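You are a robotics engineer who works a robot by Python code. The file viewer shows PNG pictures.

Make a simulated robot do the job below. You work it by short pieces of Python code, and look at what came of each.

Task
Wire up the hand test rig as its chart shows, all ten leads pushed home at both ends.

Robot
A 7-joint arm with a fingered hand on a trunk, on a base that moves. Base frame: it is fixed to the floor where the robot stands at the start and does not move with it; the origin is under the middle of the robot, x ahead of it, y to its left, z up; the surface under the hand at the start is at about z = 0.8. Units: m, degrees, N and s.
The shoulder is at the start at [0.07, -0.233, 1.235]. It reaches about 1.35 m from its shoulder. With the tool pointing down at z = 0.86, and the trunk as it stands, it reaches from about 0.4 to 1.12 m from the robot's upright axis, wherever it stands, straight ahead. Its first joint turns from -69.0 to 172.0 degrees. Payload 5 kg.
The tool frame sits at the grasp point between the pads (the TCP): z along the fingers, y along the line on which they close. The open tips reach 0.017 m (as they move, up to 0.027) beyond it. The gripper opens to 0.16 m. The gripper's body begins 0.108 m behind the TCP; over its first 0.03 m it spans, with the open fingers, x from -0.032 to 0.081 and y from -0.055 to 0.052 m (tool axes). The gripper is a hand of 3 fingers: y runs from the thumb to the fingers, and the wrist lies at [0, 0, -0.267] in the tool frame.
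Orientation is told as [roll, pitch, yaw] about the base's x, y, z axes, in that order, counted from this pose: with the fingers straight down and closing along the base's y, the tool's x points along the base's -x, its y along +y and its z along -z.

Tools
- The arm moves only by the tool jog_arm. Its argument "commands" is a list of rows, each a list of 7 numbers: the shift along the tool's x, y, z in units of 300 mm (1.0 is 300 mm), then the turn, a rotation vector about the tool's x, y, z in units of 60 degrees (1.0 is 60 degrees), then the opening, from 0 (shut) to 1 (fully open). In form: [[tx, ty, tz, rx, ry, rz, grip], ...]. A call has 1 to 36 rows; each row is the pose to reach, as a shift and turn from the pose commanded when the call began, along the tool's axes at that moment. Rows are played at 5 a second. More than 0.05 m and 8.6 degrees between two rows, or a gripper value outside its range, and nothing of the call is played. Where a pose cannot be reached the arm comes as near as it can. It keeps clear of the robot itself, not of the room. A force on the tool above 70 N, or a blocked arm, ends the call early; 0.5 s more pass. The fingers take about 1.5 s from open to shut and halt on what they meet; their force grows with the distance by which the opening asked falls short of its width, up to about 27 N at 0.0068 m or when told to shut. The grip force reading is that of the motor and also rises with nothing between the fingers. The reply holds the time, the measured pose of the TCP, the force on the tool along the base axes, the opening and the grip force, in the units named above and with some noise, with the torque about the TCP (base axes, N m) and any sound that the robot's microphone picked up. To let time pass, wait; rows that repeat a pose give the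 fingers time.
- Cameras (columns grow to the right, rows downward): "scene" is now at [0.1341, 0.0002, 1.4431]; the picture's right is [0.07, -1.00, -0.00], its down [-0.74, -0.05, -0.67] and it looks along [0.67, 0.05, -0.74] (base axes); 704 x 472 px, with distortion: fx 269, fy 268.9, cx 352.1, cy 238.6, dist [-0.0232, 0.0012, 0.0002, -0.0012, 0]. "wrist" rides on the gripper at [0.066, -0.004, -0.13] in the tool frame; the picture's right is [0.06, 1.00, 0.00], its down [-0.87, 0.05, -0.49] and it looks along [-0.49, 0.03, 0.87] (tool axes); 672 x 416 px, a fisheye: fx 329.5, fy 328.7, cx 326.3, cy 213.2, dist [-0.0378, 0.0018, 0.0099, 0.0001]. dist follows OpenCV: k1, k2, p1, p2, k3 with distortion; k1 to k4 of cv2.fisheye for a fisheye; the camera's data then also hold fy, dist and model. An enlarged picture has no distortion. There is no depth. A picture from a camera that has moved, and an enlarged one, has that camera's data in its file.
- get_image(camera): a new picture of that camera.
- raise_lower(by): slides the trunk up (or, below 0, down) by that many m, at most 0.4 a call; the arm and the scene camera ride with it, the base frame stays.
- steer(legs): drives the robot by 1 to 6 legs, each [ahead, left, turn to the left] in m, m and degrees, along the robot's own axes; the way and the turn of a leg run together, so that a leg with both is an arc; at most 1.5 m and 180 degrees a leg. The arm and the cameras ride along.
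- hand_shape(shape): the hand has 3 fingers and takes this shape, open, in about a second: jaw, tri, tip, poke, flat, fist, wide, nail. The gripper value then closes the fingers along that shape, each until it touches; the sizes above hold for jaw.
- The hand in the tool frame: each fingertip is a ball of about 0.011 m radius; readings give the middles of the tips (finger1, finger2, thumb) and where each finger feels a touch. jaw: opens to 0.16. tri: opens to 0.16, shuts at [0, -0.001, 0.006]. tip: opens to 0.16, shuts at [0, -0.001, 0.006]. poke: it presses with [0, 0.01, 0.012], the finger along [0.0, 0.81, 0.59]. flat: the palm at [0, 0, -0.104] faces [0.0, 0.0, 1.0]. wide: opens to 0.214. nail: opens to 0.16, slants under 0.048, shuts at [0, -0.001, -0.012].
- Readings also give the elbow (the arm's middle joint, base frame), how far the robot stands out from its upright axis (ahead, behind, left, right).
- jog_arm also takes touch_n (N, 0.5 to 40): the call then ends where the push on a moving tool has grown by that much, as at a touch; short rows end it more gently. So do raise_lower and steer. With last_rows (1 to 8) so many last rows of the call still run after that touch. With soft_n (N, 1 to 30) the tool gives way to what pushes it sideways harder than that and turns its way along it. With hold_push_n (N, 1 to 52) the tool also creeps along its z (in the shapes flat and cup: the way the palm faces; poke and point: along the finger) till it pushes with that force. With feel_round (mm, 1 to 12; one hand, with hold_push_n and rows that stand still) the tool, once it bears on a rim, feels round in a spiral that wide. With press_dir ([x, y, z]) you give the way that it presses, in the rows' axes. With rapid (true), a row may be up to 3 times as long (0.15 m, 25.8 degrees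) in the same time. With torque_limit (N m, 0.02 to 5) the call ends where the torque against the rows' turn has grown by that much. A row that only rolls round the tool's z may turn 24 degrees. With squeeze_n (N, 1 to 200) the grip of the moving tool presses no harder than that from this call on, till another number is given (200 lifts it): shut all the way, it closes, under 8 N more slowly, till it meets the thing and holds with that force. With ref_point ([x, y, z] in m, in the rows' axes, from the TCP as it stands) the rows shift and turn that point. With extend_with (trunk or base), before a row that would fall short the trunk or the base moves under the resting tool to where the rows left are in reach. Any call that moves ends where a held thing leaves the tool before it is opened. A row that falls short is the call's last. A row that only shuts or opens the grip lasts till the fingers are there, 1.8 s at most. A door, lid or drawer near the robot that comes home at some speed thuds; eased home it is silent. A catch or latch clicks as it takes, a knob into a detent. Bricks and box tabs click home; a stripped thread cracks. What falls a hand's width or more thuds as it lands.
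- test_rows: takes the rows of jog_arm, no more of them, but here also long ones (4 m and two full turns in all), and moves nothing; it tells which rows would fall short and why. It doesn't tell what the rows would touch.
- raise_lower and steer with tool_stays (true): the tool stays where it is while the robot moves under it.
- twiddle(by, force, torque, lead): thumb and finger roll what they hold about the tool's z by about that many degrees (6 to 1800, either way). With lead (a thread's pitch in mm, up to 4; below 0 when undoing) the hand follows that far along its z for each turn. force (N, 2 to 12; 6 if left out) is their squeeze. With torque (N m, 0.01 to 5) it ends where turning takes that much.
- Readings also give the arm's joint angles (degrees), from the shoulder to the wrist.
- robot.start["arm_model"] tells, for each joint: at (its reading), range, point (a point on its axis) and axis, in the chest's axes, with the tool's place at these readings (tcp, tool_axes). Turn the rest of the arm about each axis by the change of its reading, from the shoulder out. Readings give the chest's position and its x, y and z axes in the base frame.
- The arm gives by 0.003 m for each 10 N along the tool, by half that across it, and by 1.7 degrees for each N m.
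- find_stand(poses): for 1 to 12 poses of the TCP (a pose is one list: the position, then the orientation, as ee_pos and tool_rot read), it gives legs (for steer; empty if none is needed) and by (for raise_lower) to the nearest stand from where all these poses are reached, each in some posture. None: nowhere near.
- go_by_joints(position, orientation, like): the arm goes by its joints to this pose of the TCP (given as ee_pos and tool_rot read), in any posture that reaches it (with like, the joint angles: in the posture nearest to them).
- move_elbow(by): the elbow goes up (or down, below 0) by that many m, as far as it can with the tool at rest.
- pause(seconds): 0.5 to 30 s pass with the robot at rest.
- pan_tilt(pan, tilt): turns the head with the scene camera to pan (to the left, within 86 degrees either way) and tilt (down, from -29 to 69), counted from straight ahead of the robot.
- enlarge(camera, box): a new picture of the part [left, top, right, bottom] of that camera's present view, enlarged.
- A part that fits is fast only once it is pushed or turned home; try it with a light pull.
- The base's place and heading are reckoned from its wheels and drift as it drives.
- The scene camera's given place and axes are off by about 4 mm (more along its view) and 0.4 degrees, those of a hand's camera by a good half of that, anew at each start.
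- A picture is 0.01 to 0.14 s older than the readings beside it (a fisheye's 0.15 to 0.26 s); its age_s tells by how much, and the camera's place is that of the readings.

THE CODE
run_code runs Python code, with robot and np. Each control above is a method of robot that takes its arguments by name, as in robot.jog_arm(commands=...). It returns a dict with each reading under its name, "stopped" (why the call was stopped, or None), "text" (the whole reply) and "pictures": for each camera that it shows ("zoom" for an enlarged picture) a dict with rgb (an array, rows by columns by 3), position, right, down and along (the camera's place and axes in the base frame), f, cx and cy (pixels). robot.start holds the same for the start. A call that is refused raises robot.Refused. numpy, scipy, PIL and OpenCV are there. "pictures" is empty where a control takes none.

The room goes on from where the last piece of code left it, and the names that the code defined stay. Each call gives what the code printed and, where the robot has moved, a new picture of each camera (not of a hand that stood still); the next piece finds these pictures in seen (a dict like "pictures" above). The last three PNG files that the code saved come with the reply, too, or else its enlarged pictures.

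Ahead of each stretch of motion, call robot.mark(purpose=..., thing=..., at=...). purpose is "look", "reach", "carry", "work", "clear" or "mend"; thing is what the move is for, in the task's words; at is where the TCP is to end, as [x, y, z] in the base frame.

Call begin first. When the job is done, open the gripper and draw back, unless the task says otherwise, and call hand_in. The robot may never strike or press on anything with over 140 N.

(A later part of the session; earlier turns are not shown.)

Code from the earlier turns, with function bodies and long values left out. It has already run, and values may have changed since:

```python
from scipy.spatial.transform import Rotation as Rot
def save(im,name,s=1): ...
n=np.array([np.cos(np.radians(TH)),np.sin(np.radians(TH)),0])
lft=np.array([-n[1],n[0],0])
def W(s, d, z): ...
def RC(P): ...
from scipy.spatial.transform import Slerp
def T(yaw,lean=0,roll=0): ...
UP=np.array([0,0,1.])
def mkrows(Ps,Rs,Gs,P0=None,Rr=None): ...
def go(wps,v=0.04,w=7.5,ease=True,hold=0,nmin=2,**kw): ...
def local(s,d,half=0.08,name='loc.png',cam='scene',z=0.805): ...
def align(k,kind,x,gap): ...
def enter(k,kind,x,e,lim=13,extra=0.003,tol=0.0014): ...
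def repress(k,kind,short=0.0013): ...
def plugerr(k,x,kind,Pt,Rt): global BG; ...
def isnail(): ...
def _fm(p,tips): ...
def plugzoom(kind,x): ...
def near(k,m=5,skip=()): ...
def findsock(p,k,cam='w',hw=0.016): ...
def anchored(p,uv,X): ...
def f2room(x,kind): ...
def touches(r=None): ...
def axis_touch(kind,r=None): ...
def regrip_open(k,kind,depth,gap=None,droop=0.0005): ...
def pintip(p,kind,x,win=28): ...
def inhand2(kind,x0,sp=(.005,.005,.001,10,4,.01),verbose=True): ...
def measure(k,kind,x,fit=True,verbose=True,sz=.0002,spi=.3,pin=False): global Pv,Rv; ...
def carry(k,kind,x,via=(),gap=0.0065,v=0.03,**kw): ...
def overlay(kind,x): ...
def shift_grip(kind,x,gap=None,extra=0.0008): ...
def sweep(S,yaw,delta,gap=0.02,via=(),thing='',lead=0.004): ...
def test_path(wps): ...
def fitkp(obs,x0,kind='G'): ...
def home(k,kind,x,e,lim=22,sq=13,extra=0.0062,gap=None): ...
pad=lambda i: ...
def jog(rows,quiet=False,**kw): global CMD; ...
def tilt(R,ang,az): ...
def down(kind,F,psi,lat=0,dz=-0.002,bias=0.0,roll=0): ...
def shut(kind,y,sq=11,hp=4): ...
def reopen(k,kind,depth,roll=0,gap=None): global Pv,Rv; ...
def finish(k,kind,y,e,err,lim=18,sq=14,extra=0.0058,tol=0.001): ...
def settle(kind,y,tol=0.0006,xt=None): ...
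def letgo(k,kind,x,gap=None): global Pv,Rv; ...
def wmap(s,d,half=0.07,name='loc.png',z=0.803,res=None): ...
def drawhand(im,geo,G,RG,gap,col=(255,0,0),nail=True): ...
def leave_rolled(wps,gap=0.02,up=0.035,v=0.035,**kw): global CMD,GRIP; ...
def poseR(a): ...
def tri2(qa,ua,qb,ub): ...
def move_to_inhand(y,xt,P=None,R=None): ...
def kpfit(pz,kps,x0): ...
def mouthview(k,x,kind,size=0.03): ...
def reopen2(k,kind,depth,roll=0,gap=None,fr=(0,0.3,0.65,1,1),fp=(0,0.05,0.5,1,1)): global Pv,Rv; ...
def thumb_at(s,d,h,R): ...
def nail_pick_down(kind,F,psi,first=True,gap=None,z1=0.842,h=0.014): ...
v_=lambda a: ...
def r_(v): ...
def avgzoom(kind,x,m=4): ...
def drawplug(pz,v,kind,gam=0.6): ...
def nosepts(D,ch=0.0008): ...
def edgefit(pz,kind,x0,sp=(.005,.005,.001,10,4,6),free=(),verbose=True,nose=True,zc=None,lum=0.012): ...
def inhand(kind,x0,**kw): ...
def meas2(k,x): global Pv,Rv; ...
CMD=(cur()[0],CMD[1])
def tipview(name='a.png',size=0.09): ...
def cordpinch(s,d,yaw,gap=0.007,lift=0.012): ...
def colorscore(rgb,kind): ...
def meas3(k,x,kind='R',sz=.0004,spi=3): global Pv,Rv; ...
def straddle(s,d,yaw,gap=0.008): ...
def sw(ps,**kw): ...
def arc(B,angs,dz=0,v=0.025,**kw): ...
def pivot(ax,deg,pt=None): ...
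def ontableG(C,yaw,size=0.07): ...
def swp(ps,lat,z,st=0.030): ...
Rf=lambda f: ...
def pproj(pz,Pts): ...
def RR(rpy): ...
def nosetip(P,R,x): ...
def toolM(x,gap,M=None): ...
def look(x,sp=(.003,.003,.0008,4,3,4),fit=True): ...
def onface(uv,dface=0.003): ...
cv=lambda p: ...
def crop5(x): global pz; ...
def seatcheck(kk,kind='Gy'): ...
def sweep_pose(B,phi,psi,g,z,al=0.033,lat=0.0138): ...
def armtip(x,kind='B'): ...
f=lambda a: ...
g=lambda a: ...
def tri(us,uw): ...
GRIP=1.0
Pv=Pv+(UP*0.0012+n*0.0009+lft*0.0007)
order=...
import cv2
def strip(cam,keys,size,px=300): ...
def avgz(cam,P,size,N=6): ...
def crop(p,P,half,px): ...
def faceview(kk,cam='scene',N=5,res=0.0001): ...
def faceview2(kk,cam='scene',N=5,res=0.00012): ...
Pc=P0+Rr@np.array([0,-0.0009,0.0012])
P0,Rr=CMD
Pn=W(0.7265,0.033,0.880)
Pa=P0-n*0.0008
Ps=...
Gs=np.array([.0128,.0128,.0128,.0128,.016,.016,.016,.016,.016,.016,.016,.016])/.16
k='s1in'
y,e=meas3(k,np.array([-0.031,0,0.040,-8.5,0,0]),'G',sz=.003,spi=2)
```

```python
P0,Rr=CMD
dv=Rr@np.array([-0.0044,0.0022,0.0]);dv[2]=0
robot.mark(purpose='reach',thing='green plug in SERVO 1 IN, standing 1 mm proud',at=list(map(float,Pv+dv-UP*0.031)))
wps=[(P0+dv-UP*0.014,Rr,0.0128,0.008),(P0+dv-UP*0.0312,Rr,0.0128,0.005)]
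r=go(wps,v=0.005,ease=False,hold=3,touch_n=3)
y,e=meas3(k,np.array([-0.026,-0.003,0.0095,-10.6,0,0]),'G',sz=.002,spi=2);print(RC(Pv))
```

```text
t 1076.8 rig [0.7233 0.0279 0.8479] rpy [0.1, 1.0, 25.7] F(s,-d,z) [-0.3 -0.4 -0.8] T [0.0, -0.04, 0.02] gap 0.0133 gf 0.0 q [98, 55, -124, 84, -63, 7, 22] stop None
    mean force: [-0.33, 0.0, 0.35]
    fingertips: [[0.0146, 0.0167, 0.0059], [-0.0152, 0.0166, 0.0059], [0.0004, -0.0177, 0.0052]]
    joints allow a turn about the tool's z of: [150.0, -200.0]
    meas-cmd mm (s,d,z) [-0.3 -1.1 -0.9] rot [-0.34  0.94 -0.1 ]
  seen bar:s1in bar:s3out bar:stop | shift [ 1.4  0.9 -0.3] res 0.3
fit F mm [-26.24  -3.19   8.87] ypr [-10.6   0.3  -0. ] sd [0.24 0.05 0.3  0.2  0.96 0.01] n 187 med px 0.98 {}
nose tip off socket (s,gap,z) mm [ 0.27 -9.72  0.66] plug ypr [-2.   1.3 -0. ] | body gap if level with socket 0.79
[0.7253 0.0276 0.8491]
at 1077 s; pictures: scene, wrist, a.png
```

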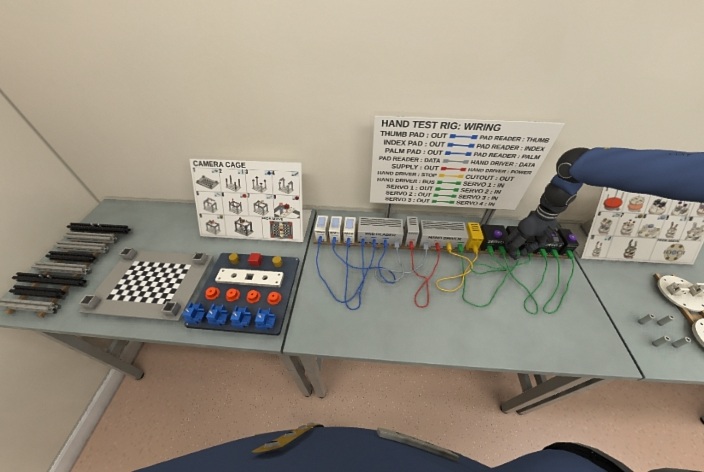

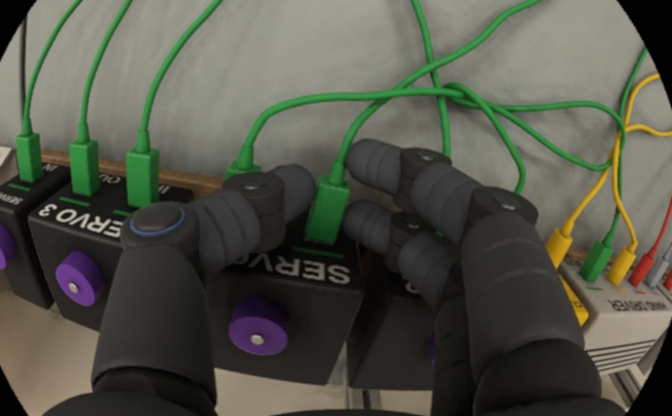

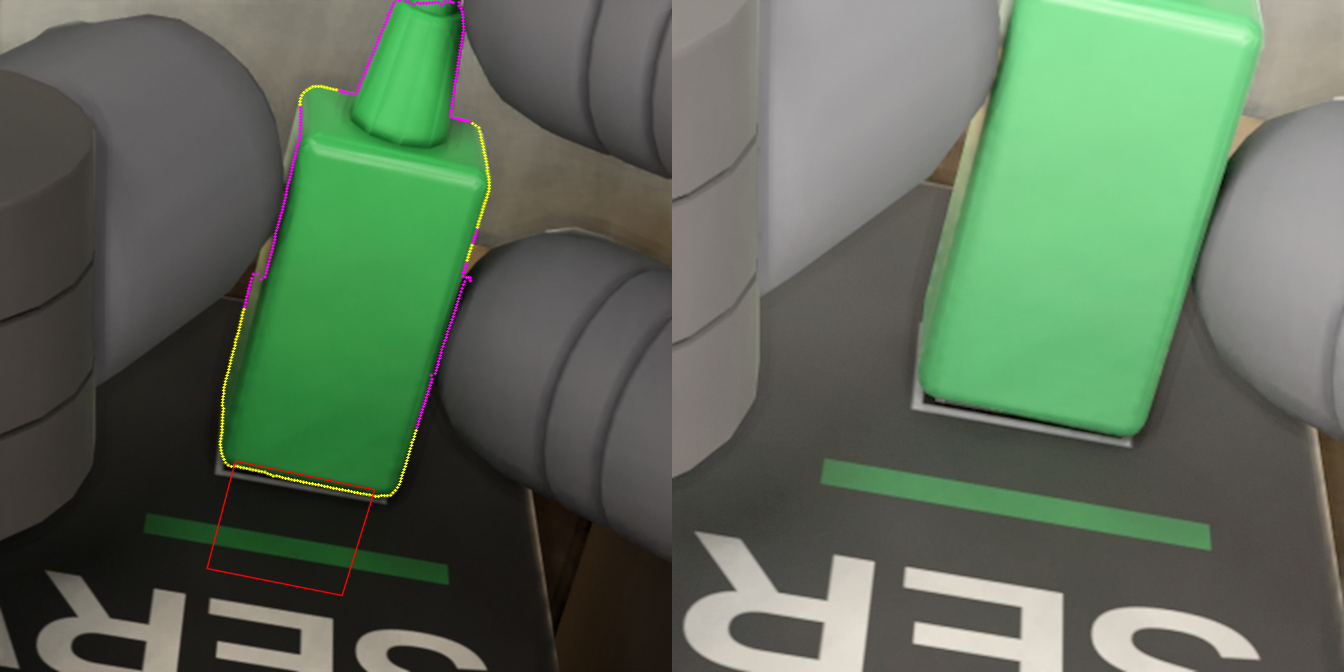

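```python
P0,Rr=CMD
robot.mark(purpose='work',thing='green plug home into SERVO 1 IN',at=list(map(float,Pv+n*0.001)))
Pc=P0+Rr@np.array([0,-0.0008,0.0])
r=jog(mkrows([Pc]*2,[Rr]*2,[0]*2),squeeze_n=14)
r=go([(Pc+n*0.009,Rr,None)],v=0.002,ease=False,touch_n=15,hold=2)
y,e=meas3(k,np.array([-0.025,-0.002,0.009,-8.5,0,0]),'G',sz=.001,spi=2);print(RC(Pv))
```

```text
t 1077.8 rig [0.7232 0.0283 0.8486] rpy [0.2, 1.0, 25.7] F(s,-d,z) [-0.6 -0.3 -0.3] T [0.07, -0.02, -0.02] gap 0.006 gf 9.7 q [98, 55, -124, 84, -63, 7, 22] stop None
    fingertips: [[0.0152, 0.0134, 0.0067], [-0.0151, 0.0144, 0.0068], [-0.0002, -0.0142, 0.0048]]
    touch: [[0.012, 0.0063, 0.0089], [-0.0144, 0.0072, 0.0067], [-0.0013, -0.006, 0.0048]]
    joints allow a turn about the tool's z of: [150.0, -200.0]
    meas-cmd mm (s,d,z) [-1.3 -0.6 -0.2] rot [-0.25  0.99 -0.1 ]
t 1079.5 rig [0.726  0.0253 0.8492] rpy [0.5, 1.7, 25.8] F(s,-d,z) [-0.8 -4.3  1.7] T [0.04, 0.0, -0.01] gap 0.0069 gf 13.8 q [97, 54, -124, 83, -64, 8, 21] stop stopped in row 6: the force on the tool changed by as much as was asked; the commanded pose now lies on the row's line, as far along as the tool got
    fingertips: [[0.0154, 0.0134, 0.0066], [-0.0153, 0.0166, 0.007], [-0.0002, -0.0142, 0.0048]]
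    touch: [[0.0132, 0.0062, 0.0084], [-0.0137, 0.0079, 0.0063], [-0.0015, -0.0059, 0.0048]]
    joints allow a turn about the tool's z of: [160.0, -200.0]
    stopped in row 6: the force on the tool changed by as much as was asked; the commanded pose now lies on the row's line, as far along as the tool got
    meas-cmd mm (s,d,z) [ 1.6 -0.   0.4] rot [-0.29  1.75 -0.01]
  seen bar:s1in bar:s3out bar:stop | shift [ 0.8 -0.4 -0.5] res 0.4
fit F mm [-25.35  -1.64   7.89] ypr [-8.2  0.5 -0. ] sd [0.35 0.07 0.4  0.31 1.36 0.01] n 134 med px 1.23 {}
nose tip off socket (s,gap,z) mm [  0.26 -10.46   0.3 ] plug ypr [0.4 2.2 0.2] | body gap if level with socket 0.19
[0.7272 0.0257 0.8482]
at 1080 s; pictures: scene, wrist, a.png
```

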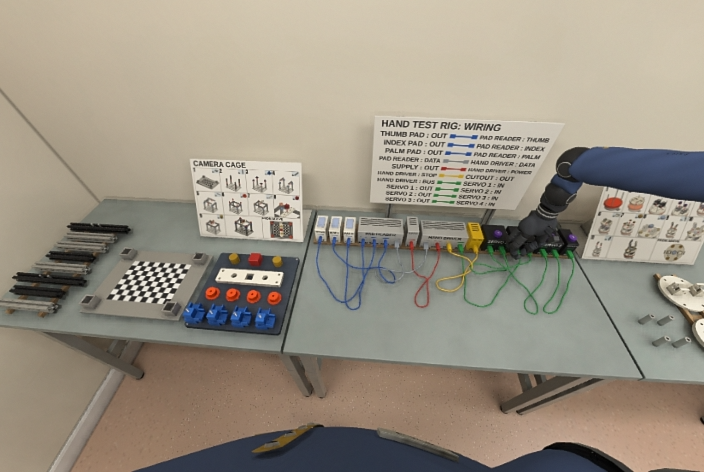

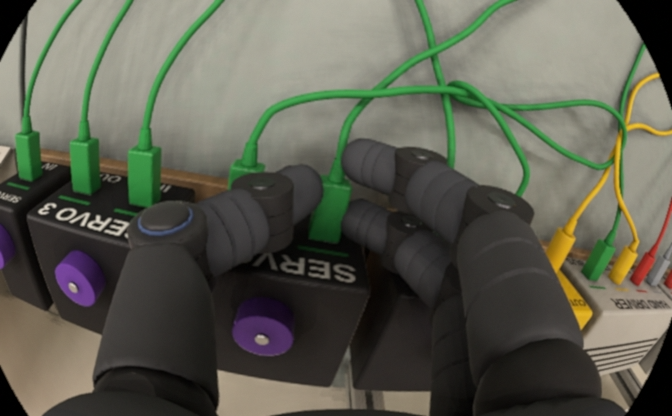

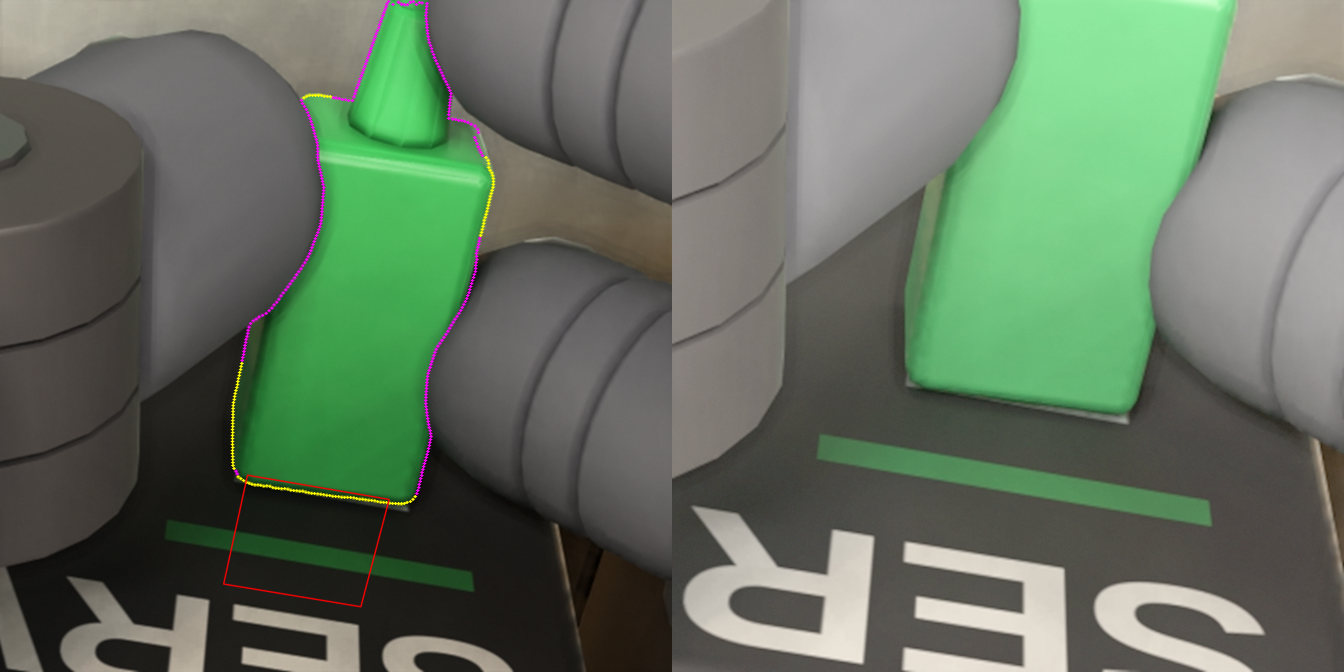

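```python
P0,Rr=CMD
Pa=P0-n*0.001
Pe=W(0.87,0.19,1.01);Re=T(17.3,0,0)
robot.mark(purpose='clear',thing='green plug in SERVO 1 IN; hand clear of the rig',at=list(map(float,Pe)))
pre=[(Pa,Rr,.0128),(Pa+UP*0.003,Rr,.0128),(Pa+UP*0.008-n*0.0005,Rr,.0128),(Pa+UP*0.016-n*0.002,Rr,.0128),(Pa+UP*0.028-n*0.006,Rr,.0128),(Pa+UP*0.044-n*0.014,Rr,.02)]
Pb=pre[-1][0];Pc=Pb+UP*0.06-n*0.035
sl_=Slerp([0,1],Rot.from_matrix([Rr,Re]))
for t in [.13,.27,.41,.55,.68,.79,.88,.95,.99,1,1,1]:
    pre.append(((1-t)**2*Pb+2*t*(1-t)*Pc+t*t*Pe,sl_(t).as_matrix(),.02+.14*t))
rows=mkrows([a[0] for a in pre],[a[1] for a in pre],[a[2]/.16 for a in pre])
print(np.linalg.norm(np.diff([a[0] for a in pre],axis=0),axis=1).round(3))
t_=robot.test_rows(commands=rows)['text'];print(t_)
if 'every row is in reach' in t_: r=jog(rows)
```

```text
[0.003 0.005 0.008 0.013 0.018 0.019 0.023 0.028 0.033 0.035 0.034 0.03  0.025 0.015 0.004 0.    0.   ]
every row is in reach
fingertips at the last pose, as now bent (base frame): [[0.801, -0.36, 1.008], [0.829, -0.349, 1.006], [0.824, -0.383, 1.008]]
t 1083.6 rig [0.8713 0.1862 1.0124] rpy [0.3, 1.4, 17.5] F(s,-d,z) [-0.5  0.6 -0.5] T [0.02, 0.02, -0.04] gap 0.1584 gf 0.1 q [116, 78, -122, 97, -84, 4, 18] stop None
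    mean force: [-0.15, 0.3, -0.2]
    fingertips: [[0.0146, 0.0905, 0.0054], [-0.0147, 0.0896, 0.006], [0.0004, -0.0929, 0.0055]]
    joints allow a turn about the tool's z of: [150.0, -190.0]
    meas-cmd mm (s,d,z) [ 1.3 -3.8  2.4] rot [-0.13  1.43  0.2 ]
at 1084 s; pictures: scene, wrist
```

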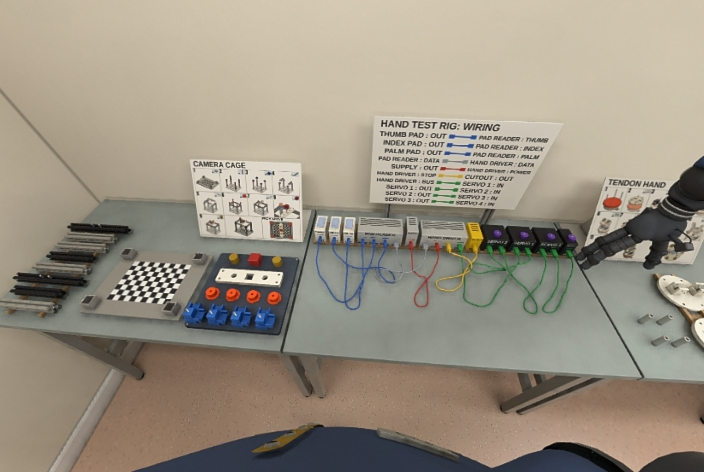

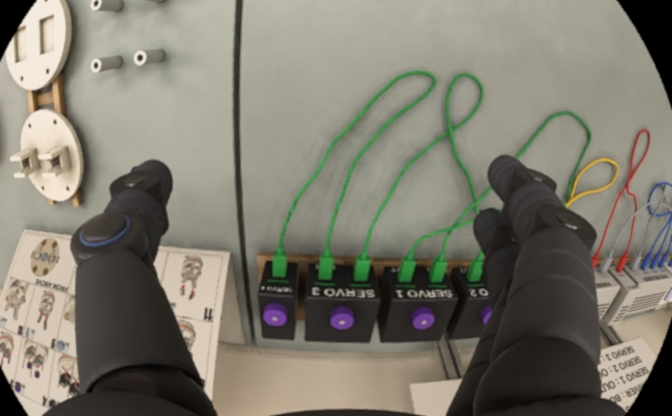

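```python
FV={kk:faceview(kk) for kk in order}
ims=[]
for kk in order:
    im=np.ascontiguousarray(g(np.clip(FV[kk][0],0,255)));cv2.putText(im,kk,(4,18),cv2.FONT_HERSHEY_SIMPLEX,0.6,(255,0,255),2);ims.append(im)
save(np.vstack([np.hstack(ims[i:i+5]) for i in range(0,20,5)]),'a.png')
E=lambda b:robot.enlarge(camera='scene',box=b)['pictures']['zoom']['rgb']
a=E([305,210,455,320]);b=E([440,215,590,325]);c=E([365,110,570,215])
print(a.shape,b.shape,c.shape)
save(np.hstack([g(a),g(b)]),'b.png');save(c,'c.png')
```

```text
(474, 704, 3) (474, 704, 3) (474, 704, 3)
at 1084 s; pictures: a.png, b.png, c.png
```

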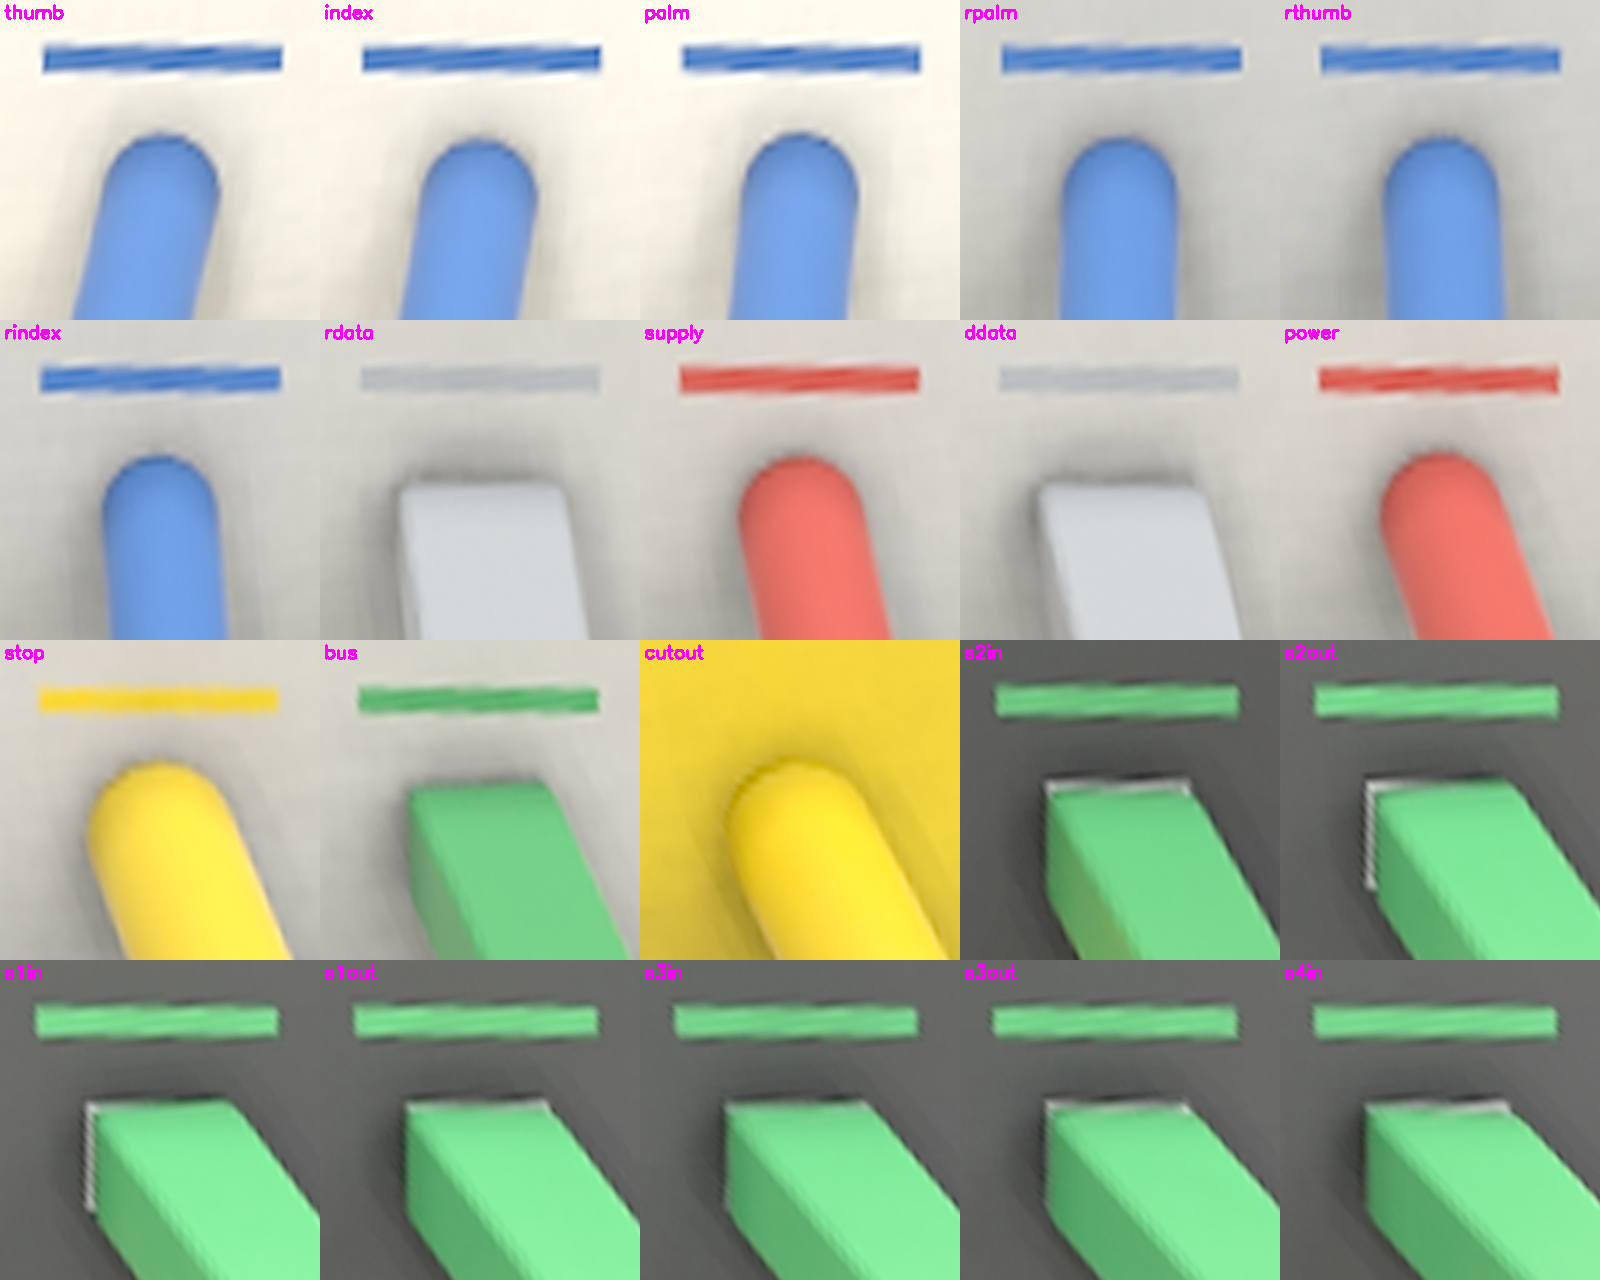

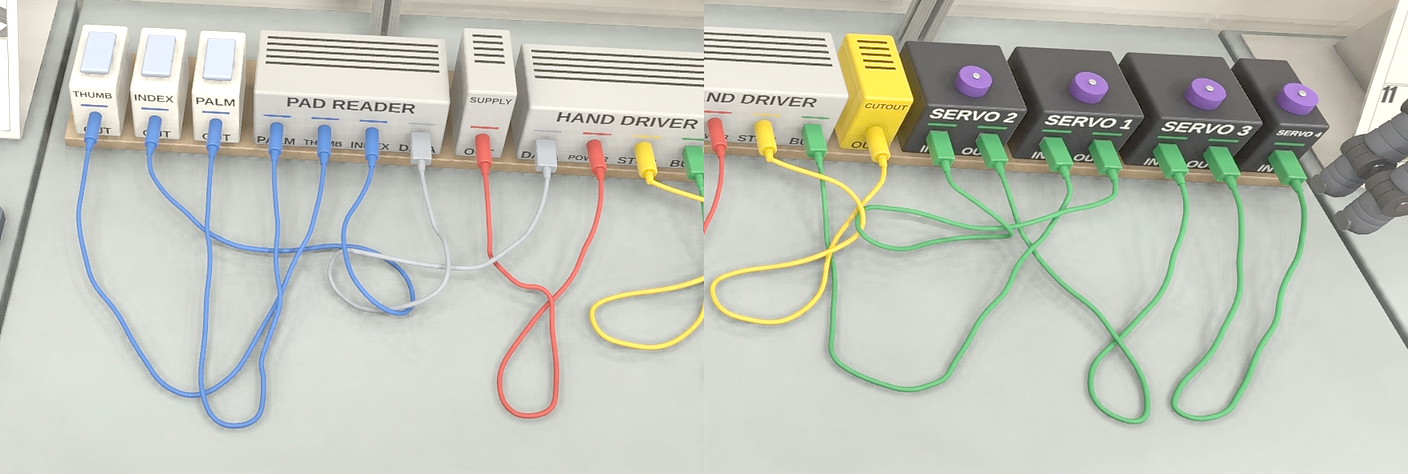

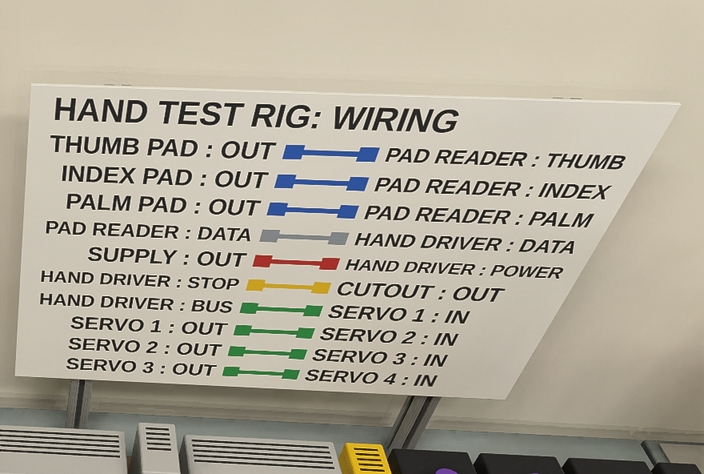

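```python
def EZ(b,N=6): return np.mean([E(b).astype(float) for i in range(N)],0)
def cz(b,box,s):
    a=EZ(b);x0,y0,x1,y1=box;return cv2.resize(a[y0:y1,x0:x1],None,fx=s,fy=s,interpolation=cv2.INTER_CUBIC)
a=cz([310,238,427,316],(60,0,560,474),1.6);b=cz([455,240,572,318],(0,0,500,474),1.6)
save(np.hstack([g(np.clip(a,0,255)),g(np.clip(b,0,255))]),'a.png')
p=robot.enlarge(camera='wrist',box=[390,150,540,290])['pictures']['zoom'];save(g(p['rgb']),'b.png')
```

```text
at 1084 s; pictures: a.png, b.png
```

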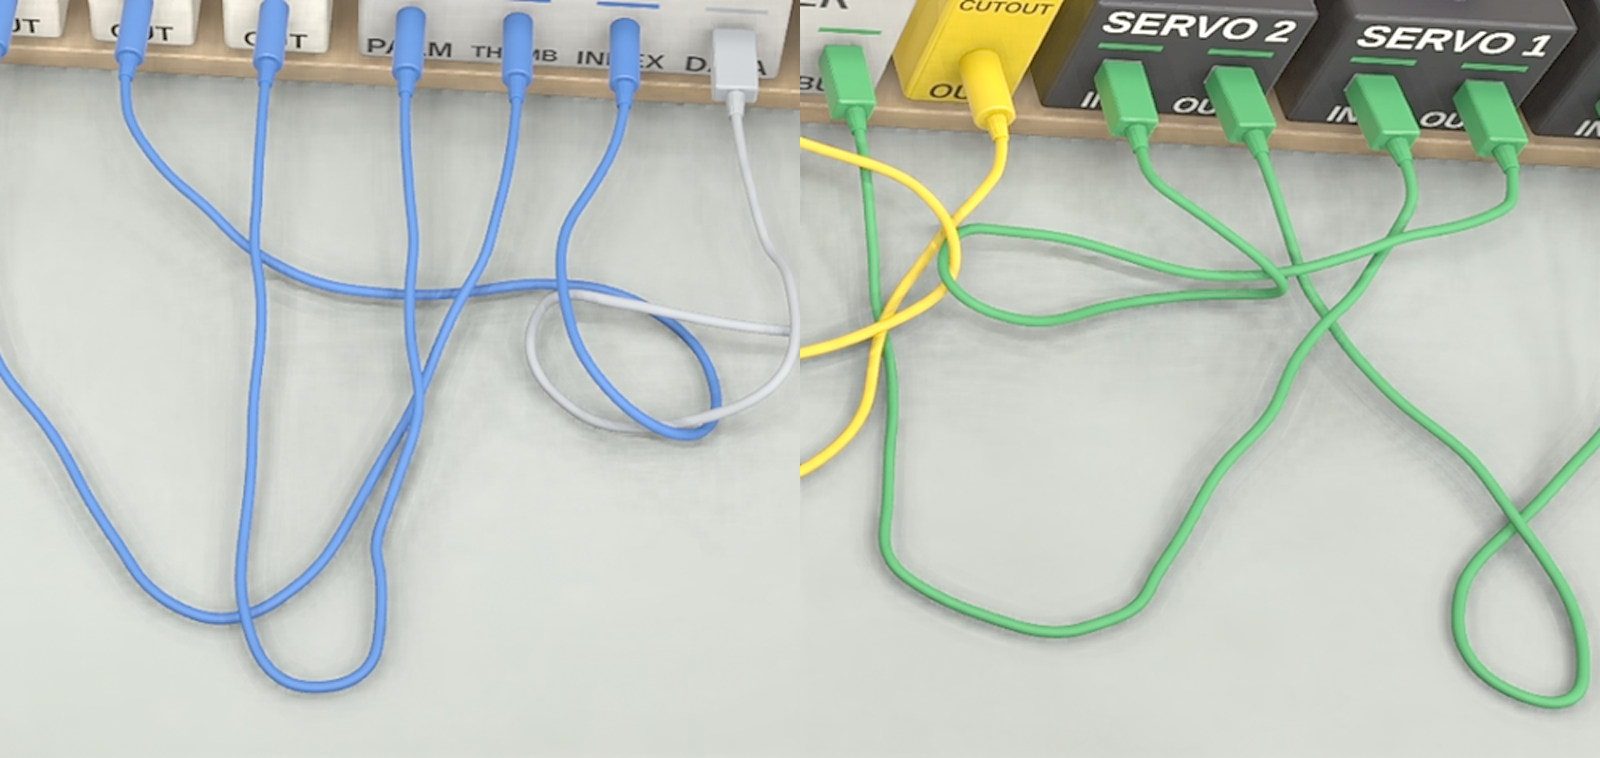

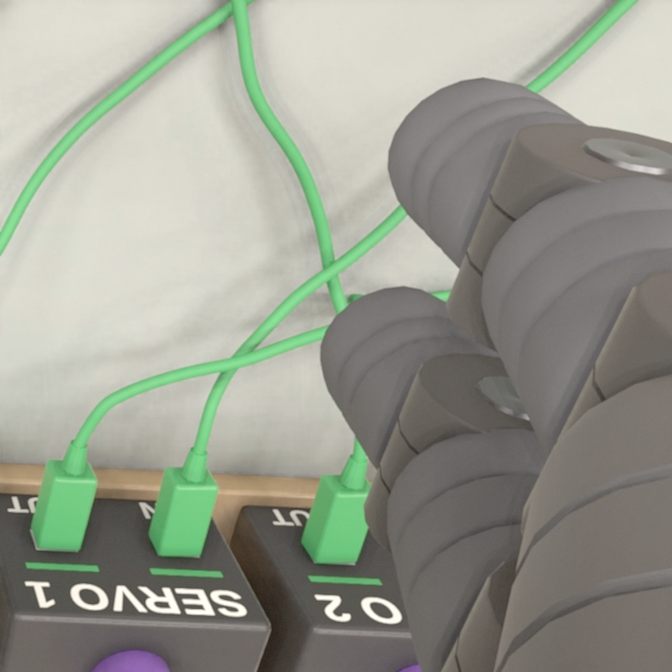

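Request:
hand_in()

```text
Handed in.
```

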